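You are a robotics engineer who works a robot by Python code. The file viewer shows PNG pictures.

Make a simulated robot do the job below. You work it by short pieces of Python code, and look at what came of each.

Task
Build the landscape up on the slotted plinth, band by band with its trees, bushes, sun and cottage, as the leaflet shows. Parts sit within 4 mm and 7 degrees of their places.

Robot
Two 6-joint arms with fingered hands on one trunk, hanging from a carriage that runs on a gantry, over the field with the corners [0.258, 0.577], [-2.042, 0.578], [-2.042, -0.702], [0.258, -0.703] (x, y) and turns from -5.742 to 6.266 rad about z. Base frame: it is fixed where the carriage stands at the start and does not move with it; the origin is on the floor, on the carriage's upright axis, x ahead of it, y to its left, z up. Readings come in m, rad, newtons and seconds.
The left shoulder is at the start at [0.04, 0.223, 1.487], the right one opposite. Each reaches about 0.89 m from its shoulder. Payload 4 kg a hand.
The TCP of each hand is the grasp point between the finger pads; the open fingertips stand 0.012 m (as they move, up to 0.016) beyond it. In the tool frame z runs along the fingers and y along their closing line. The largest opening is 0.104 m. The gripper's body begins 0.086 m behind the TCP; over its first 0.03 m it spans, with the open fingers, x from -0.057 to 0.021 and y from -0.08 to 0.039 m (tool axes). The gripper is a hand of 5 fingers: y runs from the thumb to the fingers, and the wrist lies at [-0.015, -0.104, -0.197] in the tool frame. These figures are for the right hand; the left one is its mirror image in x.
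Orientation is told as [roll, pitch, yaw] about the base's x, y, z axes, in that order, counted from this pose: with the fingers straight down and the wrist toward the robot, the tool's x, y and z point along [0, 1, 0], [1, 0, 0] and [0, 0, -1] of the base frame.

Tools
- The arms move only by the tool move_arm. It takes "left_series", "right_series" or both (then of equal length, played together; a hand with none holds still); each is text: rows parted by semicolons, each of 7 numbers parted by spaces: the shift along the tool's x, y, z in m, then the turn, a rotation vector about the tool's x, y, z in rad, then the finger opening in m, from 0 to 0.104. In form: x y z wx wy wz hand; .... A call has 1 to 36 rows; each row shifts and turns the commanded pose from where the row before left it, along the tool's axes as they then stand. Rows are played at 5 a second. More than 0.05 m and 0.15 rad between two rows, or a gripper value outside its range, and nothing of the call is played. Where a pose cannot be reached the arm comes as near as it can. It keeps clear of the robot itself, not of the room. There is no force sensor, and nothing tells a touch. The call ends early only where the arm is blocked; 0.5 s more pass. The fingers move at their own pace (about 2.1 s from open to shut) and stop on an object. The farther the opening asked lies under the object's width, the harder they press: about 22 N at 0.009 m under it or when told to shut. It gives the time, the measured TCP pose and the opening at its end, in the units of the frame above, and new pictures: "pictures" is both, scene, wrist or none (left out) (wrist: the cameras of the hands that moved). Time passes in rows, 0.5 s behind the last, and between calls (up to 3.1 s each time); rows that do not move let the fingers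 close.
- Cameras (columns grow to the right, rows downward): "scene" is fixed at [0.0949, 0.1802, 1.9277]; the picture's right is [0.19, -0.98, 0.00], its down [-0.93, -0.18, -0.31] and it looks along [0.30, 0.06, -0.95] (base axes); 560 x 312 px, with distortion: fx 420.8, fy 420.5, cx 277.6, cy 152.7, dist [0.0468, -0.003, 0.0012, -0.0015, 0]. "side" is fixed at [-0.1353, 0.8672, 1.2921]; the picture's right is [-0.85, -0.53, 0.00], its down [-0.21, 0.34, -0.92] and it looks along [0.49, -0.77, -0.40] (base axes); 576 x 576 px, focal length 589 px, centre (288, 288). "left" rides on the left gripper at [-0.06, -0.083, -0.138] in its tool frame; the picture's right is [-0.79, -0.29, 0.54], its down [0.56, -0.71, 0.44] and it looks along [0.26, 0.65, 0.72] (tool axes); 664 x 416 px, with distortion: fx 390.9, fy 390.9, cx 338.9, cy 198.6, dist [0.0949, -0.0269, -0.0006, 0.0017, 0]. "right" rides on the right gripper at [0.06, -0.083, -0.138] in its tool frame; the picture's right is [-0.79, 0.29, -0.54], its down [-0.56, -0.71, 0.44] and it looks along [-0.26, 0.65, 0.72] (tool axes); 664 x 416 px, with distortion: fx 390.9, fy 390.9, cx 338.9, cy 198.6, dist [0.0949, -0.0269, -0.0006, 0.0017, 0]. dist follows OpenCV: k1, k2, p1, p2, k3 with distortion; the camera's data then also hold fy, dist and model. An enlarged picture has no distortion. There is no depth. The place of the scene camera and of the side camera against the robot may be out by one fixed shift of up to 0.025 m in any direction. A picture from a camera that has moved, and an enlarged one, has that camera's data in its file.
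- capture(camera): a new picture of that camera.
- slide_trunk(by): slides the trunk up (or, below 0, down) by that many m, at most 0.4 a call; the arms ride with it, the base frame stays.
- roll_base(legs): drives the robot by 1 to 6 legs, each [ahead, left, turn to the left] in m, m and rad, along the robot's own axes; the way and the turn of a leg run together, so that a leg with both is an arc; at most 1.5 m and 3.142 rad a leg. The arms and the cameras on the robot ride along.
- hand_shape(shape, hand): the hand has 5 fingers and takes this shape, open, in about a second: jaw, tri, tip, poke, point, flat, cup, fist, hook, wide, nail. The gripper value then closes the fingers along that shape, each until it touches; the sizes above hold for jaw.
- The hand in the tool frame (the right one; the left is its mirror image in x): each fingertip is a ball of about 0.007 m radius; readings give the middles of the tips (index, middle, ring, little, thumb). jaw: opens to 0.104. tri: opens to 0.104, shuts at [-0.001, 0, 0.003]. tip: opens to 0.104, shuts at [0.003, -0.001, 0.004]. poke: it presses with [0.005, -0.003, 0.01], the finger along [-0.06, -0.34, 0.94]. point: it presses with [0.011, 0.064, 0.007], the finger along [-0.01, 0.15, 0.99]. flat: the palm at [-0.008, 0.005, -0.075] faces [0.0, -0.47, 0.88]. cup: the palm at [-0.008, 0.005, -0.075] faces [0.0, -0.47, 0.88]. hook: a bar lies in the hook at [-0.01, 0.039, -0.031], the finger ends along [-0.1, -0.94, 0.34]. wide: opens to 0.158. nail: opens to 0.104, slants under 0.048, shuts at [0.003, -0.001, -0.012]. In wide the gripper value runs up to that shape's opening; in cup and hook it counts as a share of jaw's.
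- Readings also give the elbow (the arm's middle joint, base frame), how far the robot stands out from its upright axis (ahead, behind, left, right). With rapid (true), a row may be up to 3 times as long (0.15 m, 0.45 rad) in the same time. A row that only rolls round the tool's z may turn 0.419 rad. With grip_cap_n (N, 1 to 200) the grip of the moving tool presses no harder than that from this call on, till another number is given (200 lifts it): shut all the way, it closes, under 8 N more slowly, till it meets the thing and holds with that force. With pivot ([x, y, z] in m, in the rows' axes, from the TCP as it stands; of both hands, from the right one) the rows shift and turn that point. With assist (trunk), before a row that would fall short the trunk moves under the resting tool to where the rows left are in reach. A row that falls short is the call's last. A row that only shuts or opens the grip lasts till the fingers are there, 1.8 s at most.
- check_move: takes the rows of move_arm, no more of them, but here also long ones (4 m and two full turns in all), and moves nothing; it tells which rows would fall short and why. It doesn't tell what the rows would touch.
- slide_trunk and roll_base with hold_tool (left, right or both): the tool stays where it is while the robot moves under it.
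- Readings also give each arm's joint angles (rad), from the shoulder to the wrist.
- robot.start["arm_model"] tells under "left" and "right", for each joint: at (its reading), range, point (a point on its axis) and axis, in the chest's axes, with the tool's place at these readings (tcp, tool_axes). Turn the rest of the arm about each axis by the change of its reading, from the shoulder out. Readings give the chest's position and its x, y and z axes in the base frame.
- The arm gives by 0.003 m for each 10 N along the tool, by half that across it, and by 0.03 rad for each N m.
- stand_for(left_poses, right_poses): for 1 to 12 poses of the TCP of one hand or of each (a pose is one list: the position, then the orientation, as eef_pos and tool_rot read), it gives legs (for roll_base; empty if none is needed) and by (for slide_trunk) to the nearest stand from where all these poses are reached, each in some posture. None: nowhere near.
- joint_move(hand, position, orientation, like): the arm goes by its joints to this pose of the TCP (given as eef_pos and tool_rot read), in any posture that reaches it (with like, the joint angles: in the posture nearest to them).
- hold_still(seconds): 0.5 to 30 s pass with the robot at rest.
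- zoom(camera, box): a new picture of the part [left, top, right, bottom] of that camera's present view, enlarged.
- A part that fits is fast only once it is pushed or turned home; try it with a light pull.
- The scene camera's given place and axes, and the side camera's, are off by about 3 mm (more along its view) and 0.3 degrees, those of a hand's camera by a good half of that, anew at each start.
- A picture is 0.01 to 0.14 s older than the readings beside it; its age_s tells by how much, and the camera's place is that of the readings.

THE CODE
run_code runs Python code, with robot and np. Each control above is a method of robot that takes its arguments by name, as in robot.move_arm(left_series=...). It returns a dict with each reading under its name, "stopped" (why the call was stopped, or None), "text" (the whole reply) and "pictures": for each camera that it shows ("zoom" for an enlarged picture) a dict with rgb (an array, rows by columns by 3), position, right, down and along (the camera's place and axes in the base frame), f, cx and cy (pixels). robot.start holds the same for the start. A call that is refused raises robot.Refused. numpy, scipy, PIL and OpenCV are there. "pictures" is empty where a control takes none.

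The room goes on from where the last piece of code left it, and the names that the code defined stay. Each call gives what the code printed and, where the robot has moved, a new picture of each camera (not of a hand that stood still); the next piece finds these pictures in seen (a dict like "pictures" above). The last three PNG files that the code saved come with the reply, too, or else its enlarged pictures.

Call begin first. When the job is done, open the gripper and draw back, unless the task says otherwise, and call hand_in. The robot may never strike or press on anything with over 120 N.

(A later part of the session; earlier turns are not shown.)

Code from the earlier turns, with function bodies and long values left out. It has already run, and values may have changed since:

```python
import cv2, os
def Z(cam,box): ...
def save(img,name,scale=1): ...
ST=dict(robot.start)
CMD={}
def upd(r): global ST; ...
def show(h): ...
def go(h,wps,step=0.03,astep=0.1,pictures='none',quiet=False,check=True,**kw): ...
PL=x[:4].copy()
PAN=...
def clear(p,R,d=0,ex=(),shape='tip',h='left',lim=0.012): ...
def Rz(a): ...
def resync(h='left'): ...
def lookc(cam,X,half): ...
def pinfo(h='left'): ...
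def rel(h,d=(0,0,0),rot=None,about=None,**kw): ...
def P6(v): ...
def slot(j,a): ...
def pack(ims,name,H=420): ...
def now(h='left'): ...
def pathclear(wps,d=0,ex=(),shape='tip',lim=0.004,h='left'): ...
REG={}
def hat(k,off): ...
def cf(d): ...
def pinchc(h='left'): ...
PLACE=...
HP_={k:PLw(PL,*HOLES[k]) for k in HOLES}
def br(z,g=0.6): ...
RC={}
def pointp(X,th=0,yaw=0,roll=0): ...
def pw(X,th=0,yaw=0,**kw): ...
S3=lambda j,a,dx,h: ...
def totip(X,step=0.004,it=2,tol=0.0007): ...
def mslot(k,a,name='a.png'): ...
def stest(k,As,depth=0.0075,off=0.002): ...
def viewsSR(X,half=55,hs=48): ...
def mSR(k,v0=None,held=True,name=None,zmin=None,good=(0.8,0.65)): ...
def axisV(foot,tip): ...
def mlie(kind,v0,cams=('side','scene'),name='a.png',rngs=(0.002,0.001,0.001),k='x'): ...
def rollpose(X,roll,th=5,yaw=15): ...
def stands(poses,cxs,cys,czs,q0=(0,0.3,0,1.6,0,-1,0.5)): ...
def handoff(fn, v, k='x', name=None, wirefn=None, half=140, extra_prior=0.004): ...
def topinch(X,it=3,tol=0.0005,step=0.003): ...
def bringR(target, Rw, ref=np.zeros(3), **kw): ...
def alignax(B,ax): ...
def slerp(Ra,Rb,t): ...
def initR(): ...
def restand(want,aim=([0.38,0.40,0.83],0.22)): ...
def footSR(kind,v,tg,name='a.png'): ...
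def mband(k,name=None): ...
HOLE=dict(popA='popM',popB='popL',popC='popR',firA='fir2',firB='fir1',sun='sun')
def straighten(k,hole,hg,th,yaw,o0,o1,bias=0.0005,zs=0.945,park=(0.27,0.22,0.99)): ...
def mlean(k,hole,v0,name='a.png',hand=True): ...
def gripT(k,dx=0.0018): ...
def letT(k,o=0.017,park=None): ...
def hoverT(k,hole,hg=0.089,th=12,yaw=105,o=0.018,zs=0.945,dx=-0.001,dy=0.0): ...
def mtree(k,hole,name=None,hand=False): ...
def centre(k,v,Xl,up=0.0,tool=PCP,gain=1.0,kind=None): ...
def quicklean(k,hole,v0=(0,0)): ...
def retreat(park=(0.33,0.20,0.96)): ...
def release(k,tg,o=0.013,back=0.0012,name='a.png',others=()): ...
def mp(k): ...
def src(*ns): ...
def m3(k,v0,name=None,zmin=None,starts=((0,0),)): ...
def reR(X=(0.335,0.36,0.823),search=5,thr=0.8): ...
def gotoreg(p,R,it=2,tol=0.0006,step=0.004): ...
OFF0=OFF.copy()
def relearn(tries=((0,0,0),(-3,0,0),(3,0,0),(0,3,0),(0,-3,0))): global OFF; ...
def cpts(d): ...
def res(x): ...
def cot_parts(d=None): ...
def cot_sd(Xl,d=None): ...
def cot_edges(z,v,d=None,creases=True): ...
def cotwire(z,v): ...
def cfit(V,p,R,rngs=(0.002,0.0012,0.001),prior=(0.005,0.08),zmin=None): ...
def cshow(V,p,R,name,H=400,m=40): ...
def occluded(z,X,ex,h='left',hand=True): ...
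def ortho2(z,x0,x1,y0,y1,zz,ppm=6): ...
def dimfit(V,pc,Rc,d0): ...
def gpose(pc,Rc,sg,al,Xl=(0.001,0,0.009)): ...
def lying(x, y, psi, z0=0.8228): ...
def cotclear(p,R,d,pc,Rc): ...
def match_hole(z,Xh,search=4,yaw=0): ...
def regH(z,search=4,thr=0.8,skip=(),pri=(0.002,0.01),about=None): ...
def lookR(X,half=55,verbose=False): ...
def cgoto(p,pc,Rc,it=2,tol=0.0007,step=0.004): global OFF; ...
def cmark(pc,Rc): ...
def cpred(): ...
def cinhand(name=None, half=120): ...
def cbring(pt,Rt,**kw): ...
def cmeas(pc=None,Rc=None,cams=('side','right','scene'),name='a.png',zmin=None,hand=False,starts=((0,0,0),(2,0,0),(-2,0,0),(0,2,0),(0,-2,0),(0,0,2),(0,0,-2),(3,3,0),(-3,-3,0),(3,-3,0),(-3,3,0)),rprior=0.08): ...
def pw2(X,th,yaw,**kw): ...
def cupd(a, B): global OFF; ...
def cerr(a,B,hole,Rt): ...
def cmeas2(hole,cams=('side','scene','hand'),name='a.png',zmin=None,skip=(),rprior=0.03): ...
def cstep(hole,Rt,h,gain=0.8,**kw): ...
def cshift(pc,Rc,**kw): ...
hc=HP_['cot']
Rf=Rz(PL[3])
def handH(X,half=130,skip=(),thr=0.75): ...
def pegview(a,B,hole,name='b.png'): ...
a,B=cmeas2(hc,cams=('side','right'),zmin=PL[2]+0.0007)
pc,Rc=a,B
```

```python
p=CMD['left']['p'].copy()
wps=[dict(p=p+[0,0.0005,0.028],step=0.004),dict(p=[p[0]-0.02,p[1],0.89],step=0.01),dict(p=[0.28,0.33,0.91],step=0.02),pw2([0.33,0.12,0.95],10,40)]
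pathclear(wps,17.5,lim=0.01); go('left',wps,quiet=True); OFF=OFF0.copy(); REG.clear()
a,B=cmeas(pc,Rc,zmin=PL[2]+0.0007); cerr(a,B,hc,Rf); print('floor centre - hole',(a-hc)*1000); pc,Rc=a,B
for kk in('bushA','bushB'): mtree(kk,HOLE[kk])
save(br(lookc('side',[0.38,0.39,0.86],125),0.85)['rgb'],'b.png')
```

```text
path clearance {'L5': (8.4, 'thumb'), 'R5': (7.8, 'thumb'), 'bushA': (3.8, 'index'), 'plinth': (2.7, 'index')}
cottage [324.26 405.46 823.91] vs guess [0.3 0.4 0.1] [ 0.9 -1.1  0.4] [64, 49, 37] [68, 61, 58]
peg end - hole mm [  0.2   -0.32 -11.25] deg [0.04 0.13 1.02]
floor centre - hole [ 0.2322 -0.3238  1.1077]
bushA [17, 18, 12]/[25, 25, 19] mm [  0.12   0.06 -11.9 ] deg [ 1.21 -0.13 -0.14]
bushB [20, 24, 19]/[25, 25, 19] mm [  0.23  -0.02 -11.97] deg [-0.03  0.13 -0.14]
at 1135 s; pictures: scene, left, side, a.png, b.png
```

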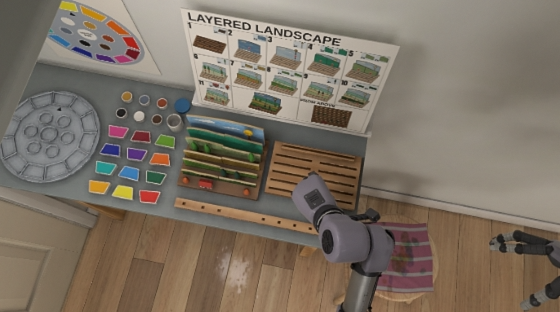

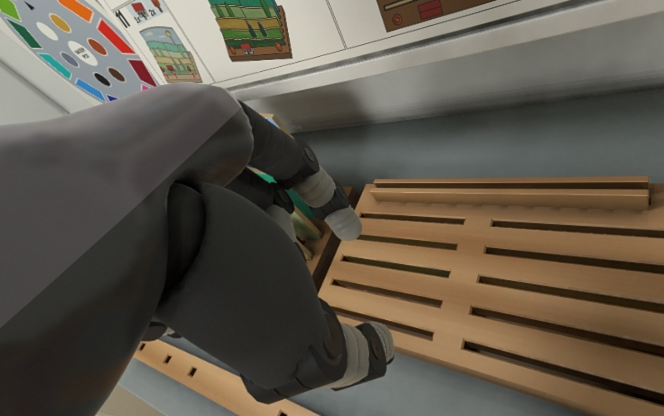

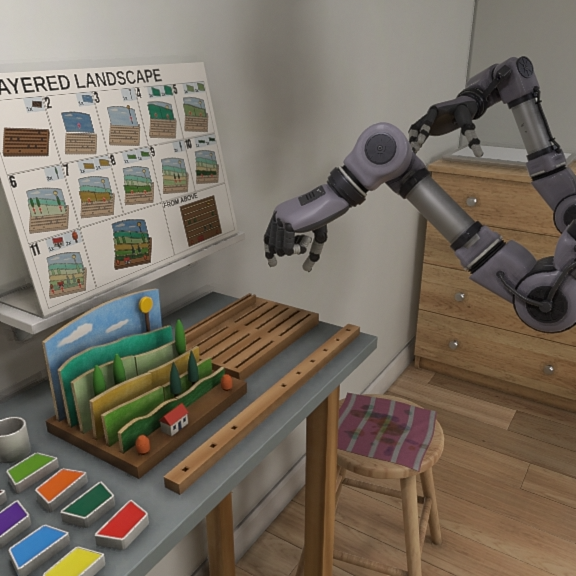

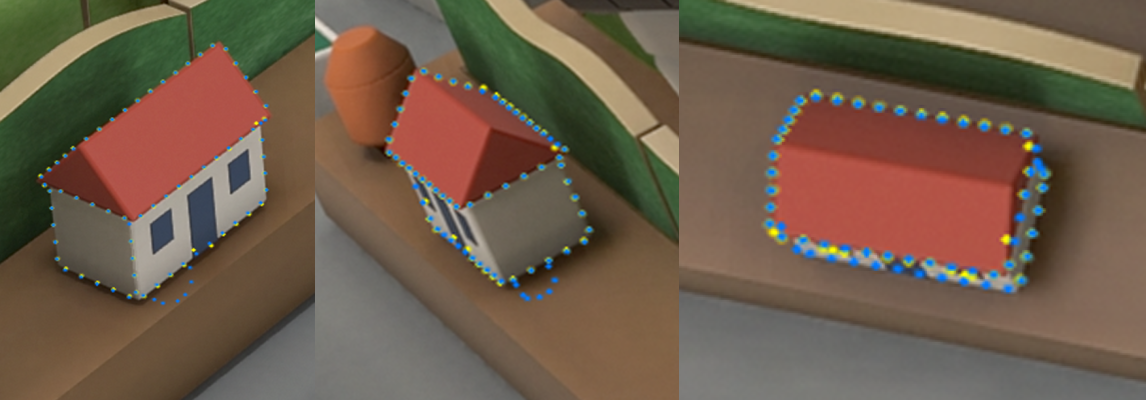

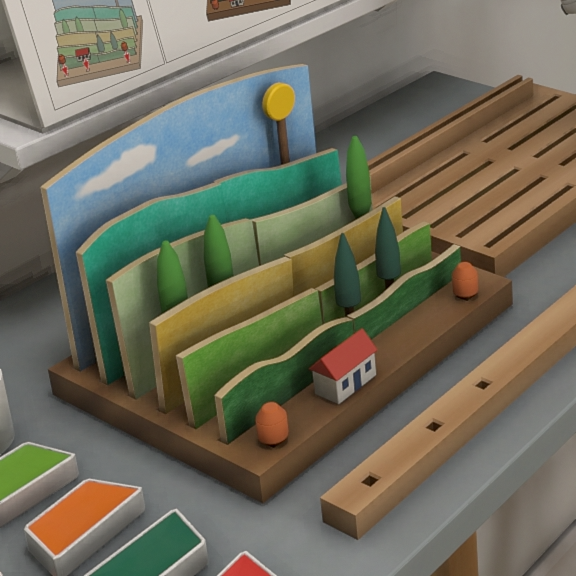

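```python
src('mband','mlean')
RES={}
for kk in PAN:
    try: RES[kk]=mband(kk,name=None)
    except Exception as ex: print(kk,'fail',ex)
for kk in('sun','popA','popB','popC','firA','firB'):
    try: RES[kk]=mtree(kk,HOLE[kk])
    except Exception as ex: print(kk,'fail',ex)
z1=Z('scene',[300,92,366,129]); z2=lookc('scene',[0.395,0.376,0.84],62); z3=Z('scene',[236,80,302,117])
pack([br(z1,0.8),br(z2,0.8)],'a.png',400); pack([br(z3,0.8),br(lookR([0.39,0.38,0.86],90),0.8)],'b.png',400)
```

```text
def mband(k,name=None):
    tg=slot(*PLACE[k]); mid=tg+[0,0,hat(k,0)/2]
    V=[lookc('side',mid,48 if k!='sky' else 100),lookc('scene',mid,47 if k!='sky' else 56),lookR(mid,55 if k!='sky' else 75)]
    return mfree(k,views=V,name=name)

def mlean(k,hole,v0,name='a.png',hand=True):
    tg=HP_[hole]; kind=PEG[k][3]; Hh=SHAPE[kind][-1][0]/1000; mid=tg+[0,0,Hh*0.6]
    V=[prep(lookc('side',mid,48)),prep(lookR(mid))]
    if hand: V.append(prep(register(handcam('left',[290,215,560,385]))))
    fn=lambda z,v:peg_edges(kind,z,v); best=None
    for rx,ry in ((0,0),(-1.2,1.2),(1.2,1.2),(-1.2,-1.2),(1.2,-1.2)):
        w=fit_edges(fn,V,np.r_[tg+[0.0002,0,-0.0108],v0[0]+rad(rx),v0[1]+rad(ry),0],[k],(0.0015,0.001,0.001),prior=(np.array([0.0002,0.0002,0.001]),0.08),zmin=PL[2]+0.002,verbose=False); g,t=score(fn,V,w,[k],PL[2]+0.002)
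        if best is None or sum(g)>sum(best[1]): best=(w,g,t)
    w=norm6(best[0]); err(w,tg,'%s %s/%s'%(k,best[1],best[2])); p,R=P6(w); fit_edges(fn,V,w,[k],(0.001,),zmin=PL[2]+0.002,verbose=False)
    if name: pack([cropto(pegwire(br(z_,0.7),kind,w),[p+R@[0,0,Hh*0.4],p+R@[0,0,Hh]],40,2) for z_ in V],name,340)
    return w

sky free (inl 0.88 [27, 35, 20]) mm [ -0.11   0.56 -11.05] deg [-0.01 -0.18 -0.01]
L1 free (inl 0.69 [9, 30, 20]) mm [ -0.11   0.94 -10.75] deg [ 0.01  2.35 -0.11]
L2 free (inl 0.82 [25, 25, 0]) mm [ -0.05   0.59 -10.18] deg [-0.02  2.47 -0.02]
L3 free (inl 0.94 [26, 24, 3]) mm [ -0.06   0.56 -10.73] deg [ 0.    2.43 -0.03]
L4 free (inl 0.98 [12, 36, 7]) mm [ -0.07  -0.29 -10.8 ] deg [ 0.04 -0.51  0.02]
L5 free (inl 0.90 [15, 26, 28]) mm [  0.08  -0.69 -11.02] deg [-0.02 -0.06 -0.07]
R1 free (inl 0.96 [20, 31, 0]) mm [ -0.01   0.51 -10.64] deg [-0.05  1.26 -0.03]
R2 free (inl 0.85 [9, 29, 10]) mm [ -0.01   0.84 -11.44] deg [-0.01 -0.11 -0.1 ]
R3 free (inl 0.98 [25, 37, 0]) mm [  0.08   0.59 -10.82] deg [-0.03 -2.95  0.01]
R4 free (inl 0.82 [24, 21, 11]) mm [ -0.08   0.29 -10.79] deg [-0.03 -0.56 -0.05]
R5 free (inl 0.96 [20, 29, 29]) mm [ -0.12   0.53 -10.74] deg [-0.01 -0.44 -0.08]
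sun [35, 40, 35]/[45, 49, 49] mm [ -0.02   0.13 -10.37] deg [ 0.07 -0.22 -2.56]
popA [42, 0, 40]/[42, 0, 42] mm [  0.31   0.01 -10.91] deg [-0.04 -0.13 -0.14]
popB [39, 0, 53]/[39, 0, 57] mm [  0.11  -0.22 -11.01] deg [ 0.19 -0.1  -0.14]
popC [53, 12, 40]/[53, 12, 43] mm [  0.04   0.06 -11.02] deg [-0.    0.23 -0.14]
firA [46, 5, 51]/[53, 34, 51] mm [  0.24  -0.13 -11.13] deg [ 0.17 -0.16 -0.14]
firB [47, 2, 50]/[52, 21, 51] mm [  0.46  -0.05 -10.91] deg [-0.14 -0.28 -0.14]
at 1135 s; pictures: a.png, b.png
```

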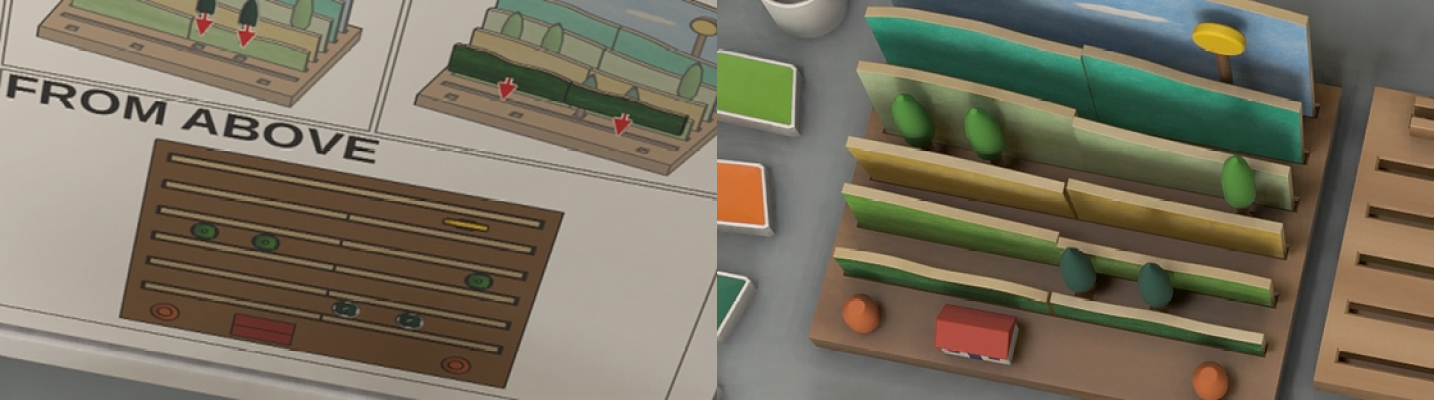

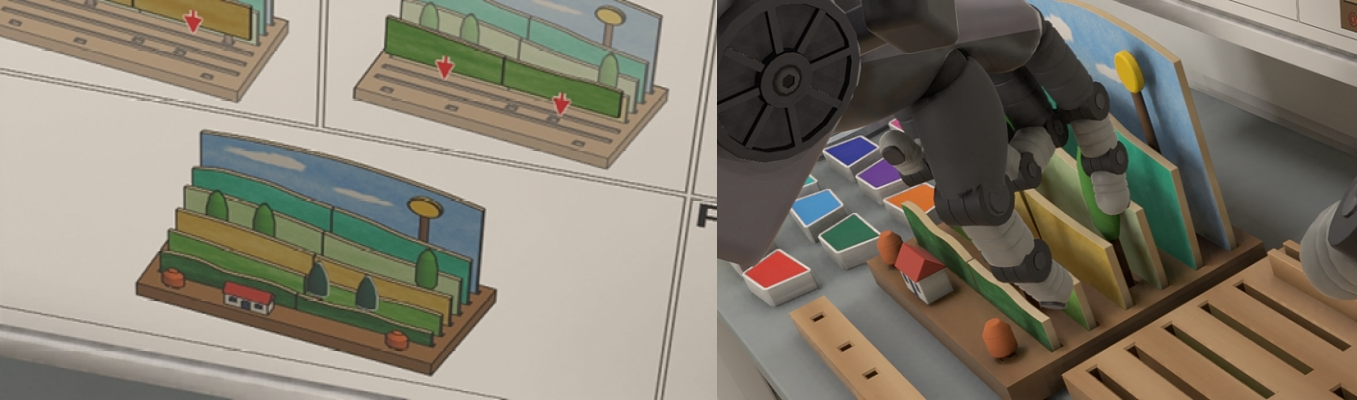

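```python
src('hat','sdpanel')
print(PLACE)
for kk in PAN:
    v=RES[kk]; tg=slot(*PLACE[kk]); p,R=P6(v); half=0.1 if kk=='sky' else 0.0495; ys=np.linspace(-half,half,41); Xl=np.array([[0,y,hat(kk,y)] for y in ys])
    D=(p+Xl@R.T)-(tg+[0,0,-0.0108]+Xl@Rz(PL[3]).T); c=np.array([0,0,Xl[:,2].mean()/2])
    print(kk,'y %.3f'%tg[1],'x %.3f'%tg[0],'h %.0f..%.0f'%(Xl[:,2].min()*1000,Xl[:,2].max()*1000),'top off max %.2f'%(np.linalg.norm(D,axis=1).max()*1000),'centre off %.2f'%(np.linalg.norm(p+R@c-tg-[0,0,-0.0108]-c)*1000))
save(br(lookc('side',[0.38,0.39,0.86],110),0.85)['rgb'],'a.png')
```

```text
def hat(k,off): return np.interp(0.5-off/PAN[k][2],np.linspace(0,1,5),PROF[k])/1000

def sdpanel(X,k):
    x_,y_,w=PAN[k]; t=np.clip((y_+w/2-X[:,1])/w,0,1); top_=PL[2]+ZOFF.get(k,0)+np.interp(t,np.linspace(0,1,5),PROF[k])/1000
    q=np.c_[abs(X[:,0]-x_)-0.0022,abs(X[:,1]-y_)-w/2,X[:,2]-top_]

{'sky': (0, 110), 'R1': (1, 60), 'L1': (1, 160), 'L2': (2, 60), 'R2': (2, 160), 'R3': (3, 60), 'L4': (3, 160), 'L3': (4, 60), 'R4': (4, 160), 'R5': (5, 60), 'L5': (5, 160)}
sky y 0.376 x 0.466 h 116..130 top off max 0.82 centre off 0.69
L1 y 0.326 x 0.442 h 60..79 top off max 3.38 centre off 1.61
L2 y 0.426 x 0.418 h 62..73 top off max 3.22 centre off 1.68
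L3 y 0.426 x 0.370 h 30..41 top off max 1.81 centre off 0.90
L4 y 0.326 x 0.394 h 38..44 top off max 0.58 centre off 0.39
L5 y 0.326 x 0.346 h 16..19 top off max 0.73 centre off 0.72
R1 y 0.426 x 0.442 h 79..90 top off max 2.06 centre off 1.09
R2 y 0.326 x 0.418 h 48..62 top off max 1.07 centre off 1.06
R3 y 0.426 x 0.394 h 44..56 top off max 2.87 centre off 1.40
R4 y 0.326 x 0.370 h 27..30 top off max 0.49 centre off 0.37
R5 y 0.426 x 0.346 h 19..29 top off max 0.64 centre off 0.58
at 1135 s; pictures: a.png
```

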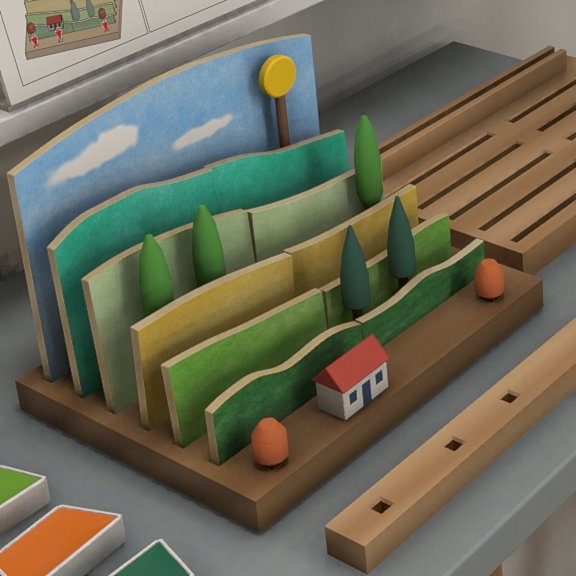

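```python
wps=[pw2([0.25,0.08,0.97],20,30),pw2([0.16,0.04,0.98],35,15)]
pathclear(wps,18,lim=0.03)
try: go('left',wps,quiet=True)
except RuntimeError as ex: print(ex)
go('left',[dict(o=0.10,n=3)],quiet=True,check=False); show('left'); show('right')
r=upd(robot.hold_still(seconds=20))
RC['key']=None; lookR(HP_['cot'],verbose=True)
for kk in PAN: RES[kk]=mband(kk,name=None)
for kk in('sun','popA','popB','popC','firA','firB','bushA','bushB'): RES[kk]=mtree(kk,HOLE[kk])
a,B=cmeas(pc,Rc,zmin=PL[2]+0.0007,name=None); cerr(a,B,hc,Rf)
pack([br(lookc('side',[0.38,0.39,0.86],110),0.85),br(lookR([0.39,0.38,0.86],90),0.8)],'a.png',480)
```

```text
path clearance {}
left hand would fall short: row 6, 7, 8 (row 6: the arm would meet the robot's body; short by 0.006 m and 0.017 rad; the last pose is in reach with the trunk moved by 0.1 m; with assist the robot looks for a place from which the rows are in reach)
left fingertips at the last pose, as now bent (base frame): [[0.179, 0.04, 0.996], [0.122, 0.05, 1.019], [0.111, 0.064, 1.022], [0.102, 0.079, 1.023], [0.133, 0.034, 0.966]]
would fall short
left t=1140.8 pos [0.3266 0.1204 0.9573] rpy [-0.111 -0.14   0.705] open 0.0924 | meas-cmd mm [-0.9 -1.9  4.4] mrad [ 5.7 -3.8 -0.4]
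right t=1140.8 pos [ 0.2115 -0.2561  1.0949] rpy [ 0.89  -0.152  0.591] open 0.1036 | meas-cmd mm [-1.   0.1 -0.4] mrad [ 1.3  1.2 -0. ]
right 4 ['c', 'a', 'b', 's5'] 0.051982680385443715 [-0.1  0.1  0.1  0.3  0.7 -0.2]
sky free (inl 0.90 [27, 35, 20]) mm [ -0.08   0.56 -11.04] deg [ 0.   -0.19  0.  ]
L1 free (inl 0.80 [9, 30, 16]) mm [ -0.13   0.97 -10.67] deg [ 0.04  2.41 -0.13]
L2 free (inl 0.82 [25, 26, 0]) mm [ -0.06   0.58 -10.13] deg [-0.03  2.5  -0.02]
L3 free (inl 0.89 [26, 24, 5]) mm [ -0.06   0.58 -10.73] deg [ 0.01  2.41 -0.03]
L4 free (inl 1.00 [12, 36, 6]) mm [ -0.07  -0.3  -10.83] deg [ 0.05 -0.49  0.03]
L5 free (inl 0.72 [15, 27, 16]) mm [  0.06  -0.67 -10.97] deg [-0.01 -0.1  -0.04]
R1 free (inl 0.96 [20, 31, 0]) mm [  0.     0.49 -10.65] deg [-0.06  1.25 -0.02]
R2 free (inl 0.82 [8, 27, 15]) mm [  0.     0.83 -11.22] deg [ 0.01 -0.2  -0.08]
R3 free (inl 0.98 [25, 37, 0]) mm [  0.09   0.57 -10.78] deg [-0.03 -2.96  0.01]
R4 free (inl 0.91 [24, 22, 12]) mm [ -0.1    0.29 -10.81] deg [-0.03 -0.52 -0.06]
R5 free (inl 0.87 [20, 29, 28]) mm [ -0.11   0.53 -10.78] deg [-0.   -0.42 -0.08]
sun [35, 42, 35]/[45, 49, 49] mm [  0.     0.15 -10.45] deg [ 0.11 -0.19 -2.58]
popA [42, 0, 40]/[42, 0, 42] mm [  0.3   -0.04 -10.98] deg [-0.08 -0.12 -0.14]
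popB [39, 0, 53]/[39, 0, 57] mm [  0.11  -0.2  -11.  ] deg [ 0.2  -0.12 -0.14]
popC [53, 12, 38]/[53, 12, 42] mm [  0.1    0.06 -11.03] deg [-0.01  0.18 -0.14]
firA [47, 6, 51]/[53, 33, 51] mm [  0.22  -0.16 -11.08] deg [ 0.03 -0.06 -0.14]
firB [47, 2, 51]/[52, 21, 51] mm [  0.42  -0.05 -10.86] deg [-0.16 -0.26 -0.14]
bushA [17, 18, 12]/[25, 25, 19] mm [  0.14   0.05 -11.92] deg [ 1.26 -0.14 -0.14]
bushB [20, 13, 19]/[25, 25, 19] mm [  0.24   0.02 -11.97] deg [ 0.09 -0.01 -0.14]
cottage [324.26 405.45 823.84] vs guess [-0.  -0.  -0.1] [0.1 0.1 0.1] [65, 38, 38] [68, 50, 58]
peg end - hole mm [  0.18  -0.3  -11.33] deg [0.14 0.22 1.11]
at 1214 s; pictures: scene, left, side, a.png
```

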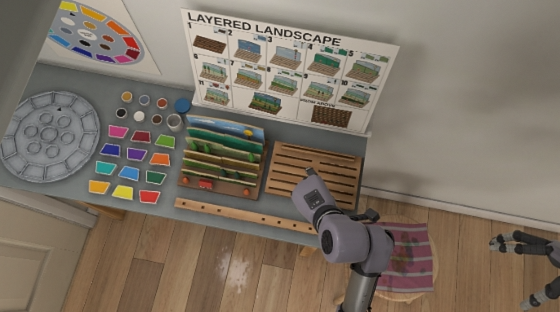

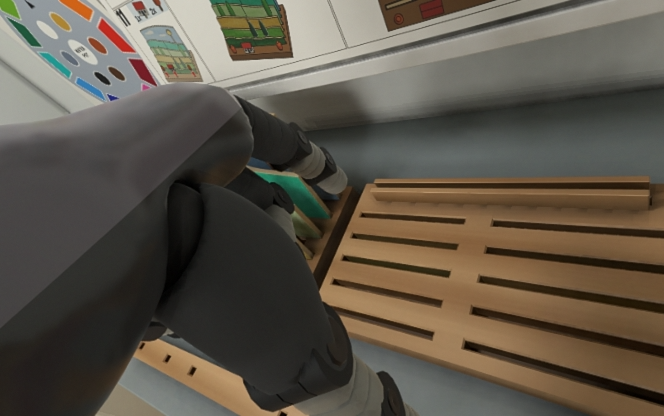

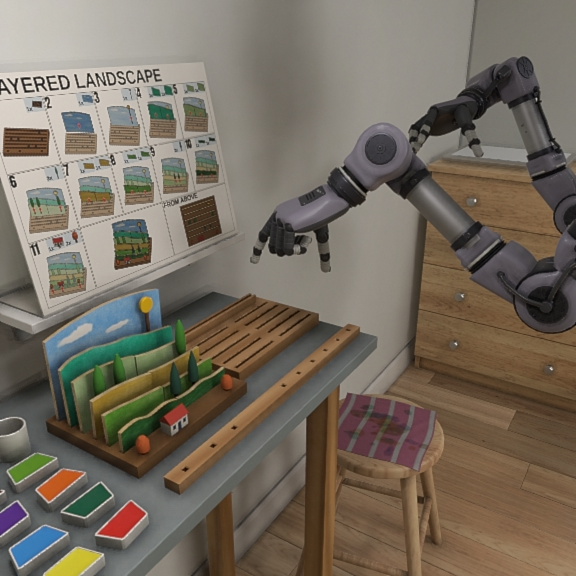

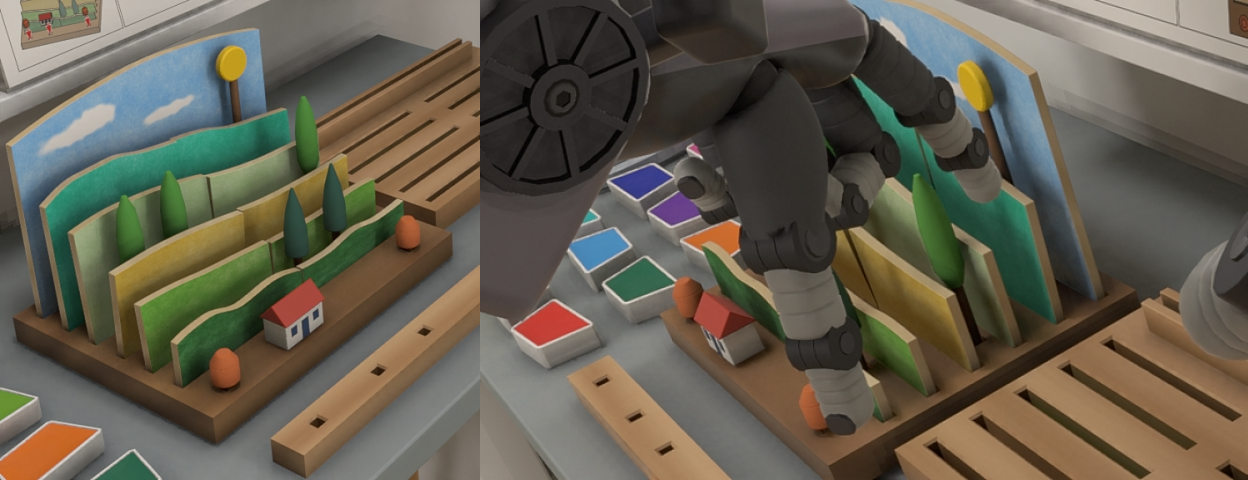

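```python
r=upd(robot.slide_trunk(by=0.15)); print(r['stopped'])
r=upd(robot.roll_base(legs=[[-0.15,0,0]])); print(r['stopped'],ST['chest position']); resync('left'); resync('right'); show('left'); show('right')
ims=[]
for c in('scene','side'):
    n=robot.capture(camera=c)['pictures'][c]['rgb']; s0=robot.start['pictures'][c]['rgb']
    d=np.clip(abs(n.astype(int)-s0.astype(int)).max(2)*3,0,255).astype(np.uint8)
    ims.append(np.hstack([s0,n,np.dstack([d]*3)]))
save(ims[0],'a.png'); save(cv2.resize(ims[1],None,fx=0.85,fy=0.85,interpolation=cv2.INTER_AREA),'b.png')
save(br(lookc('side',[0.38,0.39,0.86],110),0.85)['rgb'],'c.png')
```

```text
None
None [-0.3556, -0.2267, 1.4227]
left t=1219.9 pos [0.176  0.1188 1.108 ] rpy [-0.111 -0.14   0.705] open 0.0924 | meas-cmd mm [-1.5 -2.  -1.3] mrad [1.8 0.8 1.2]
right t=1219.9 pos [ 0.0618 -0.2584  1.2441] rpy [ 0.89  -0.152  0.591] open 0.1036 | meas-cmd mm [-0.9 -2.3 -2.1] mrad [-1.3 -0.7  1. ]
at 1223 s; pictures: scene, right, left, side, a.png, b.png, c.png
```

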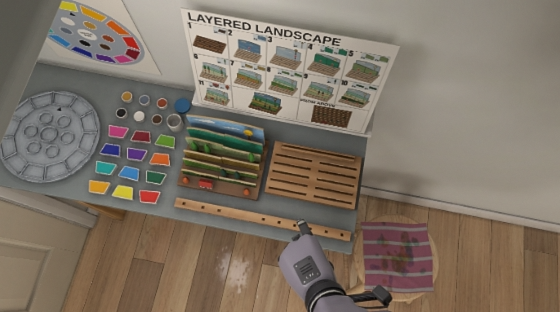

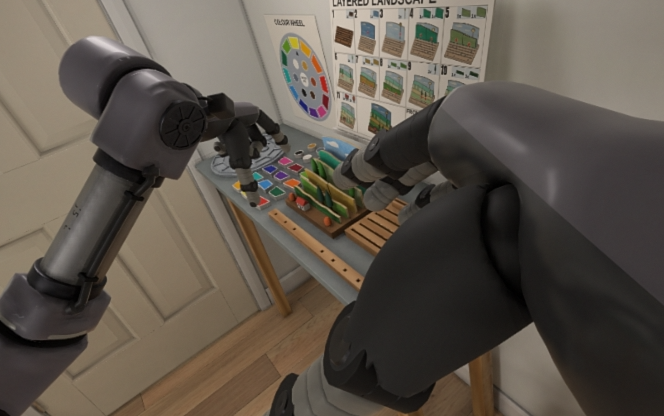

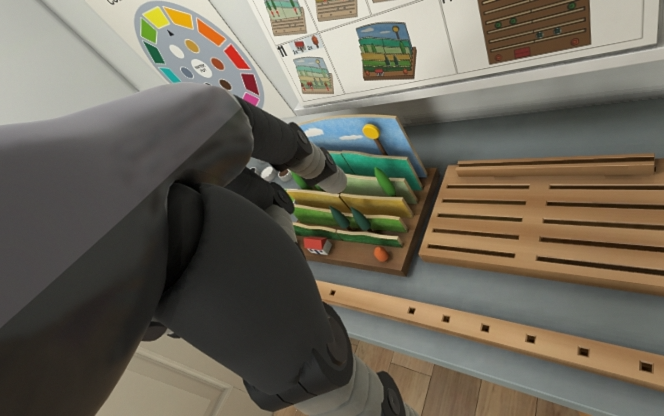

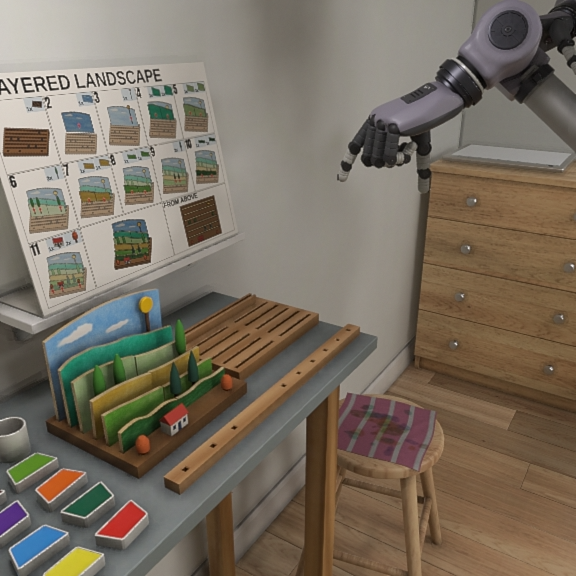

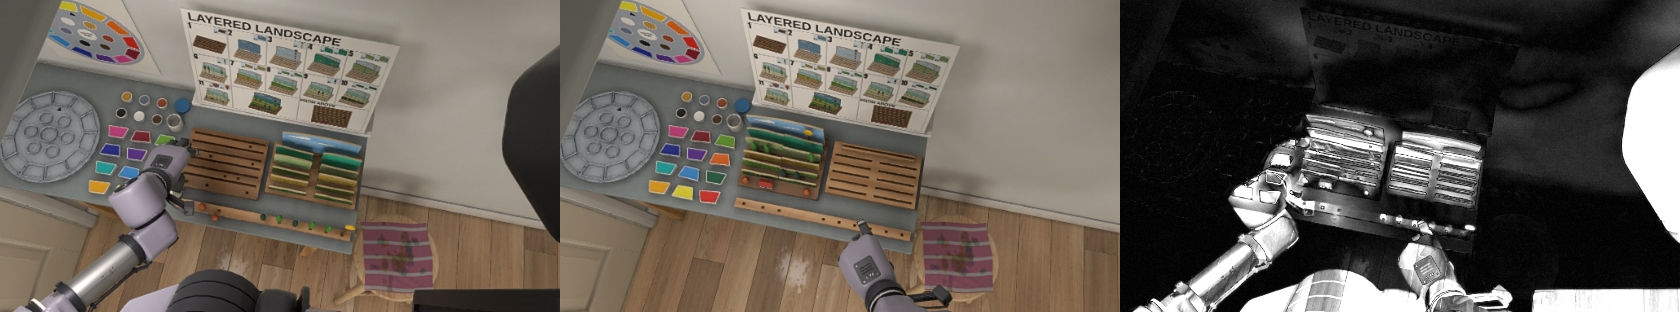

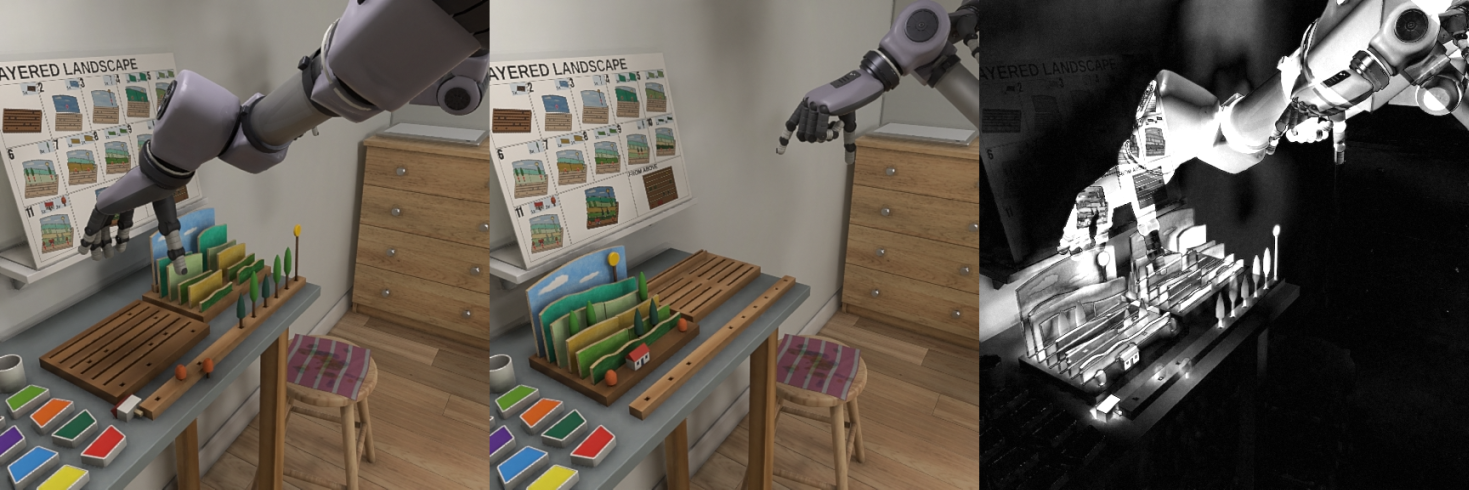

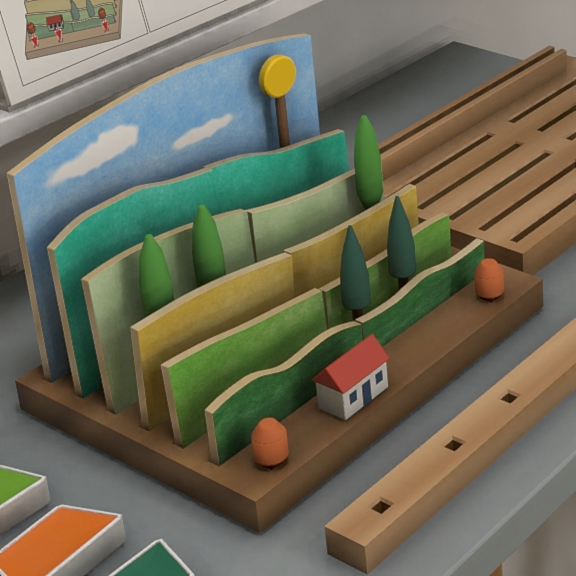

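Request:
hand_in()

```text
Handed in.
```

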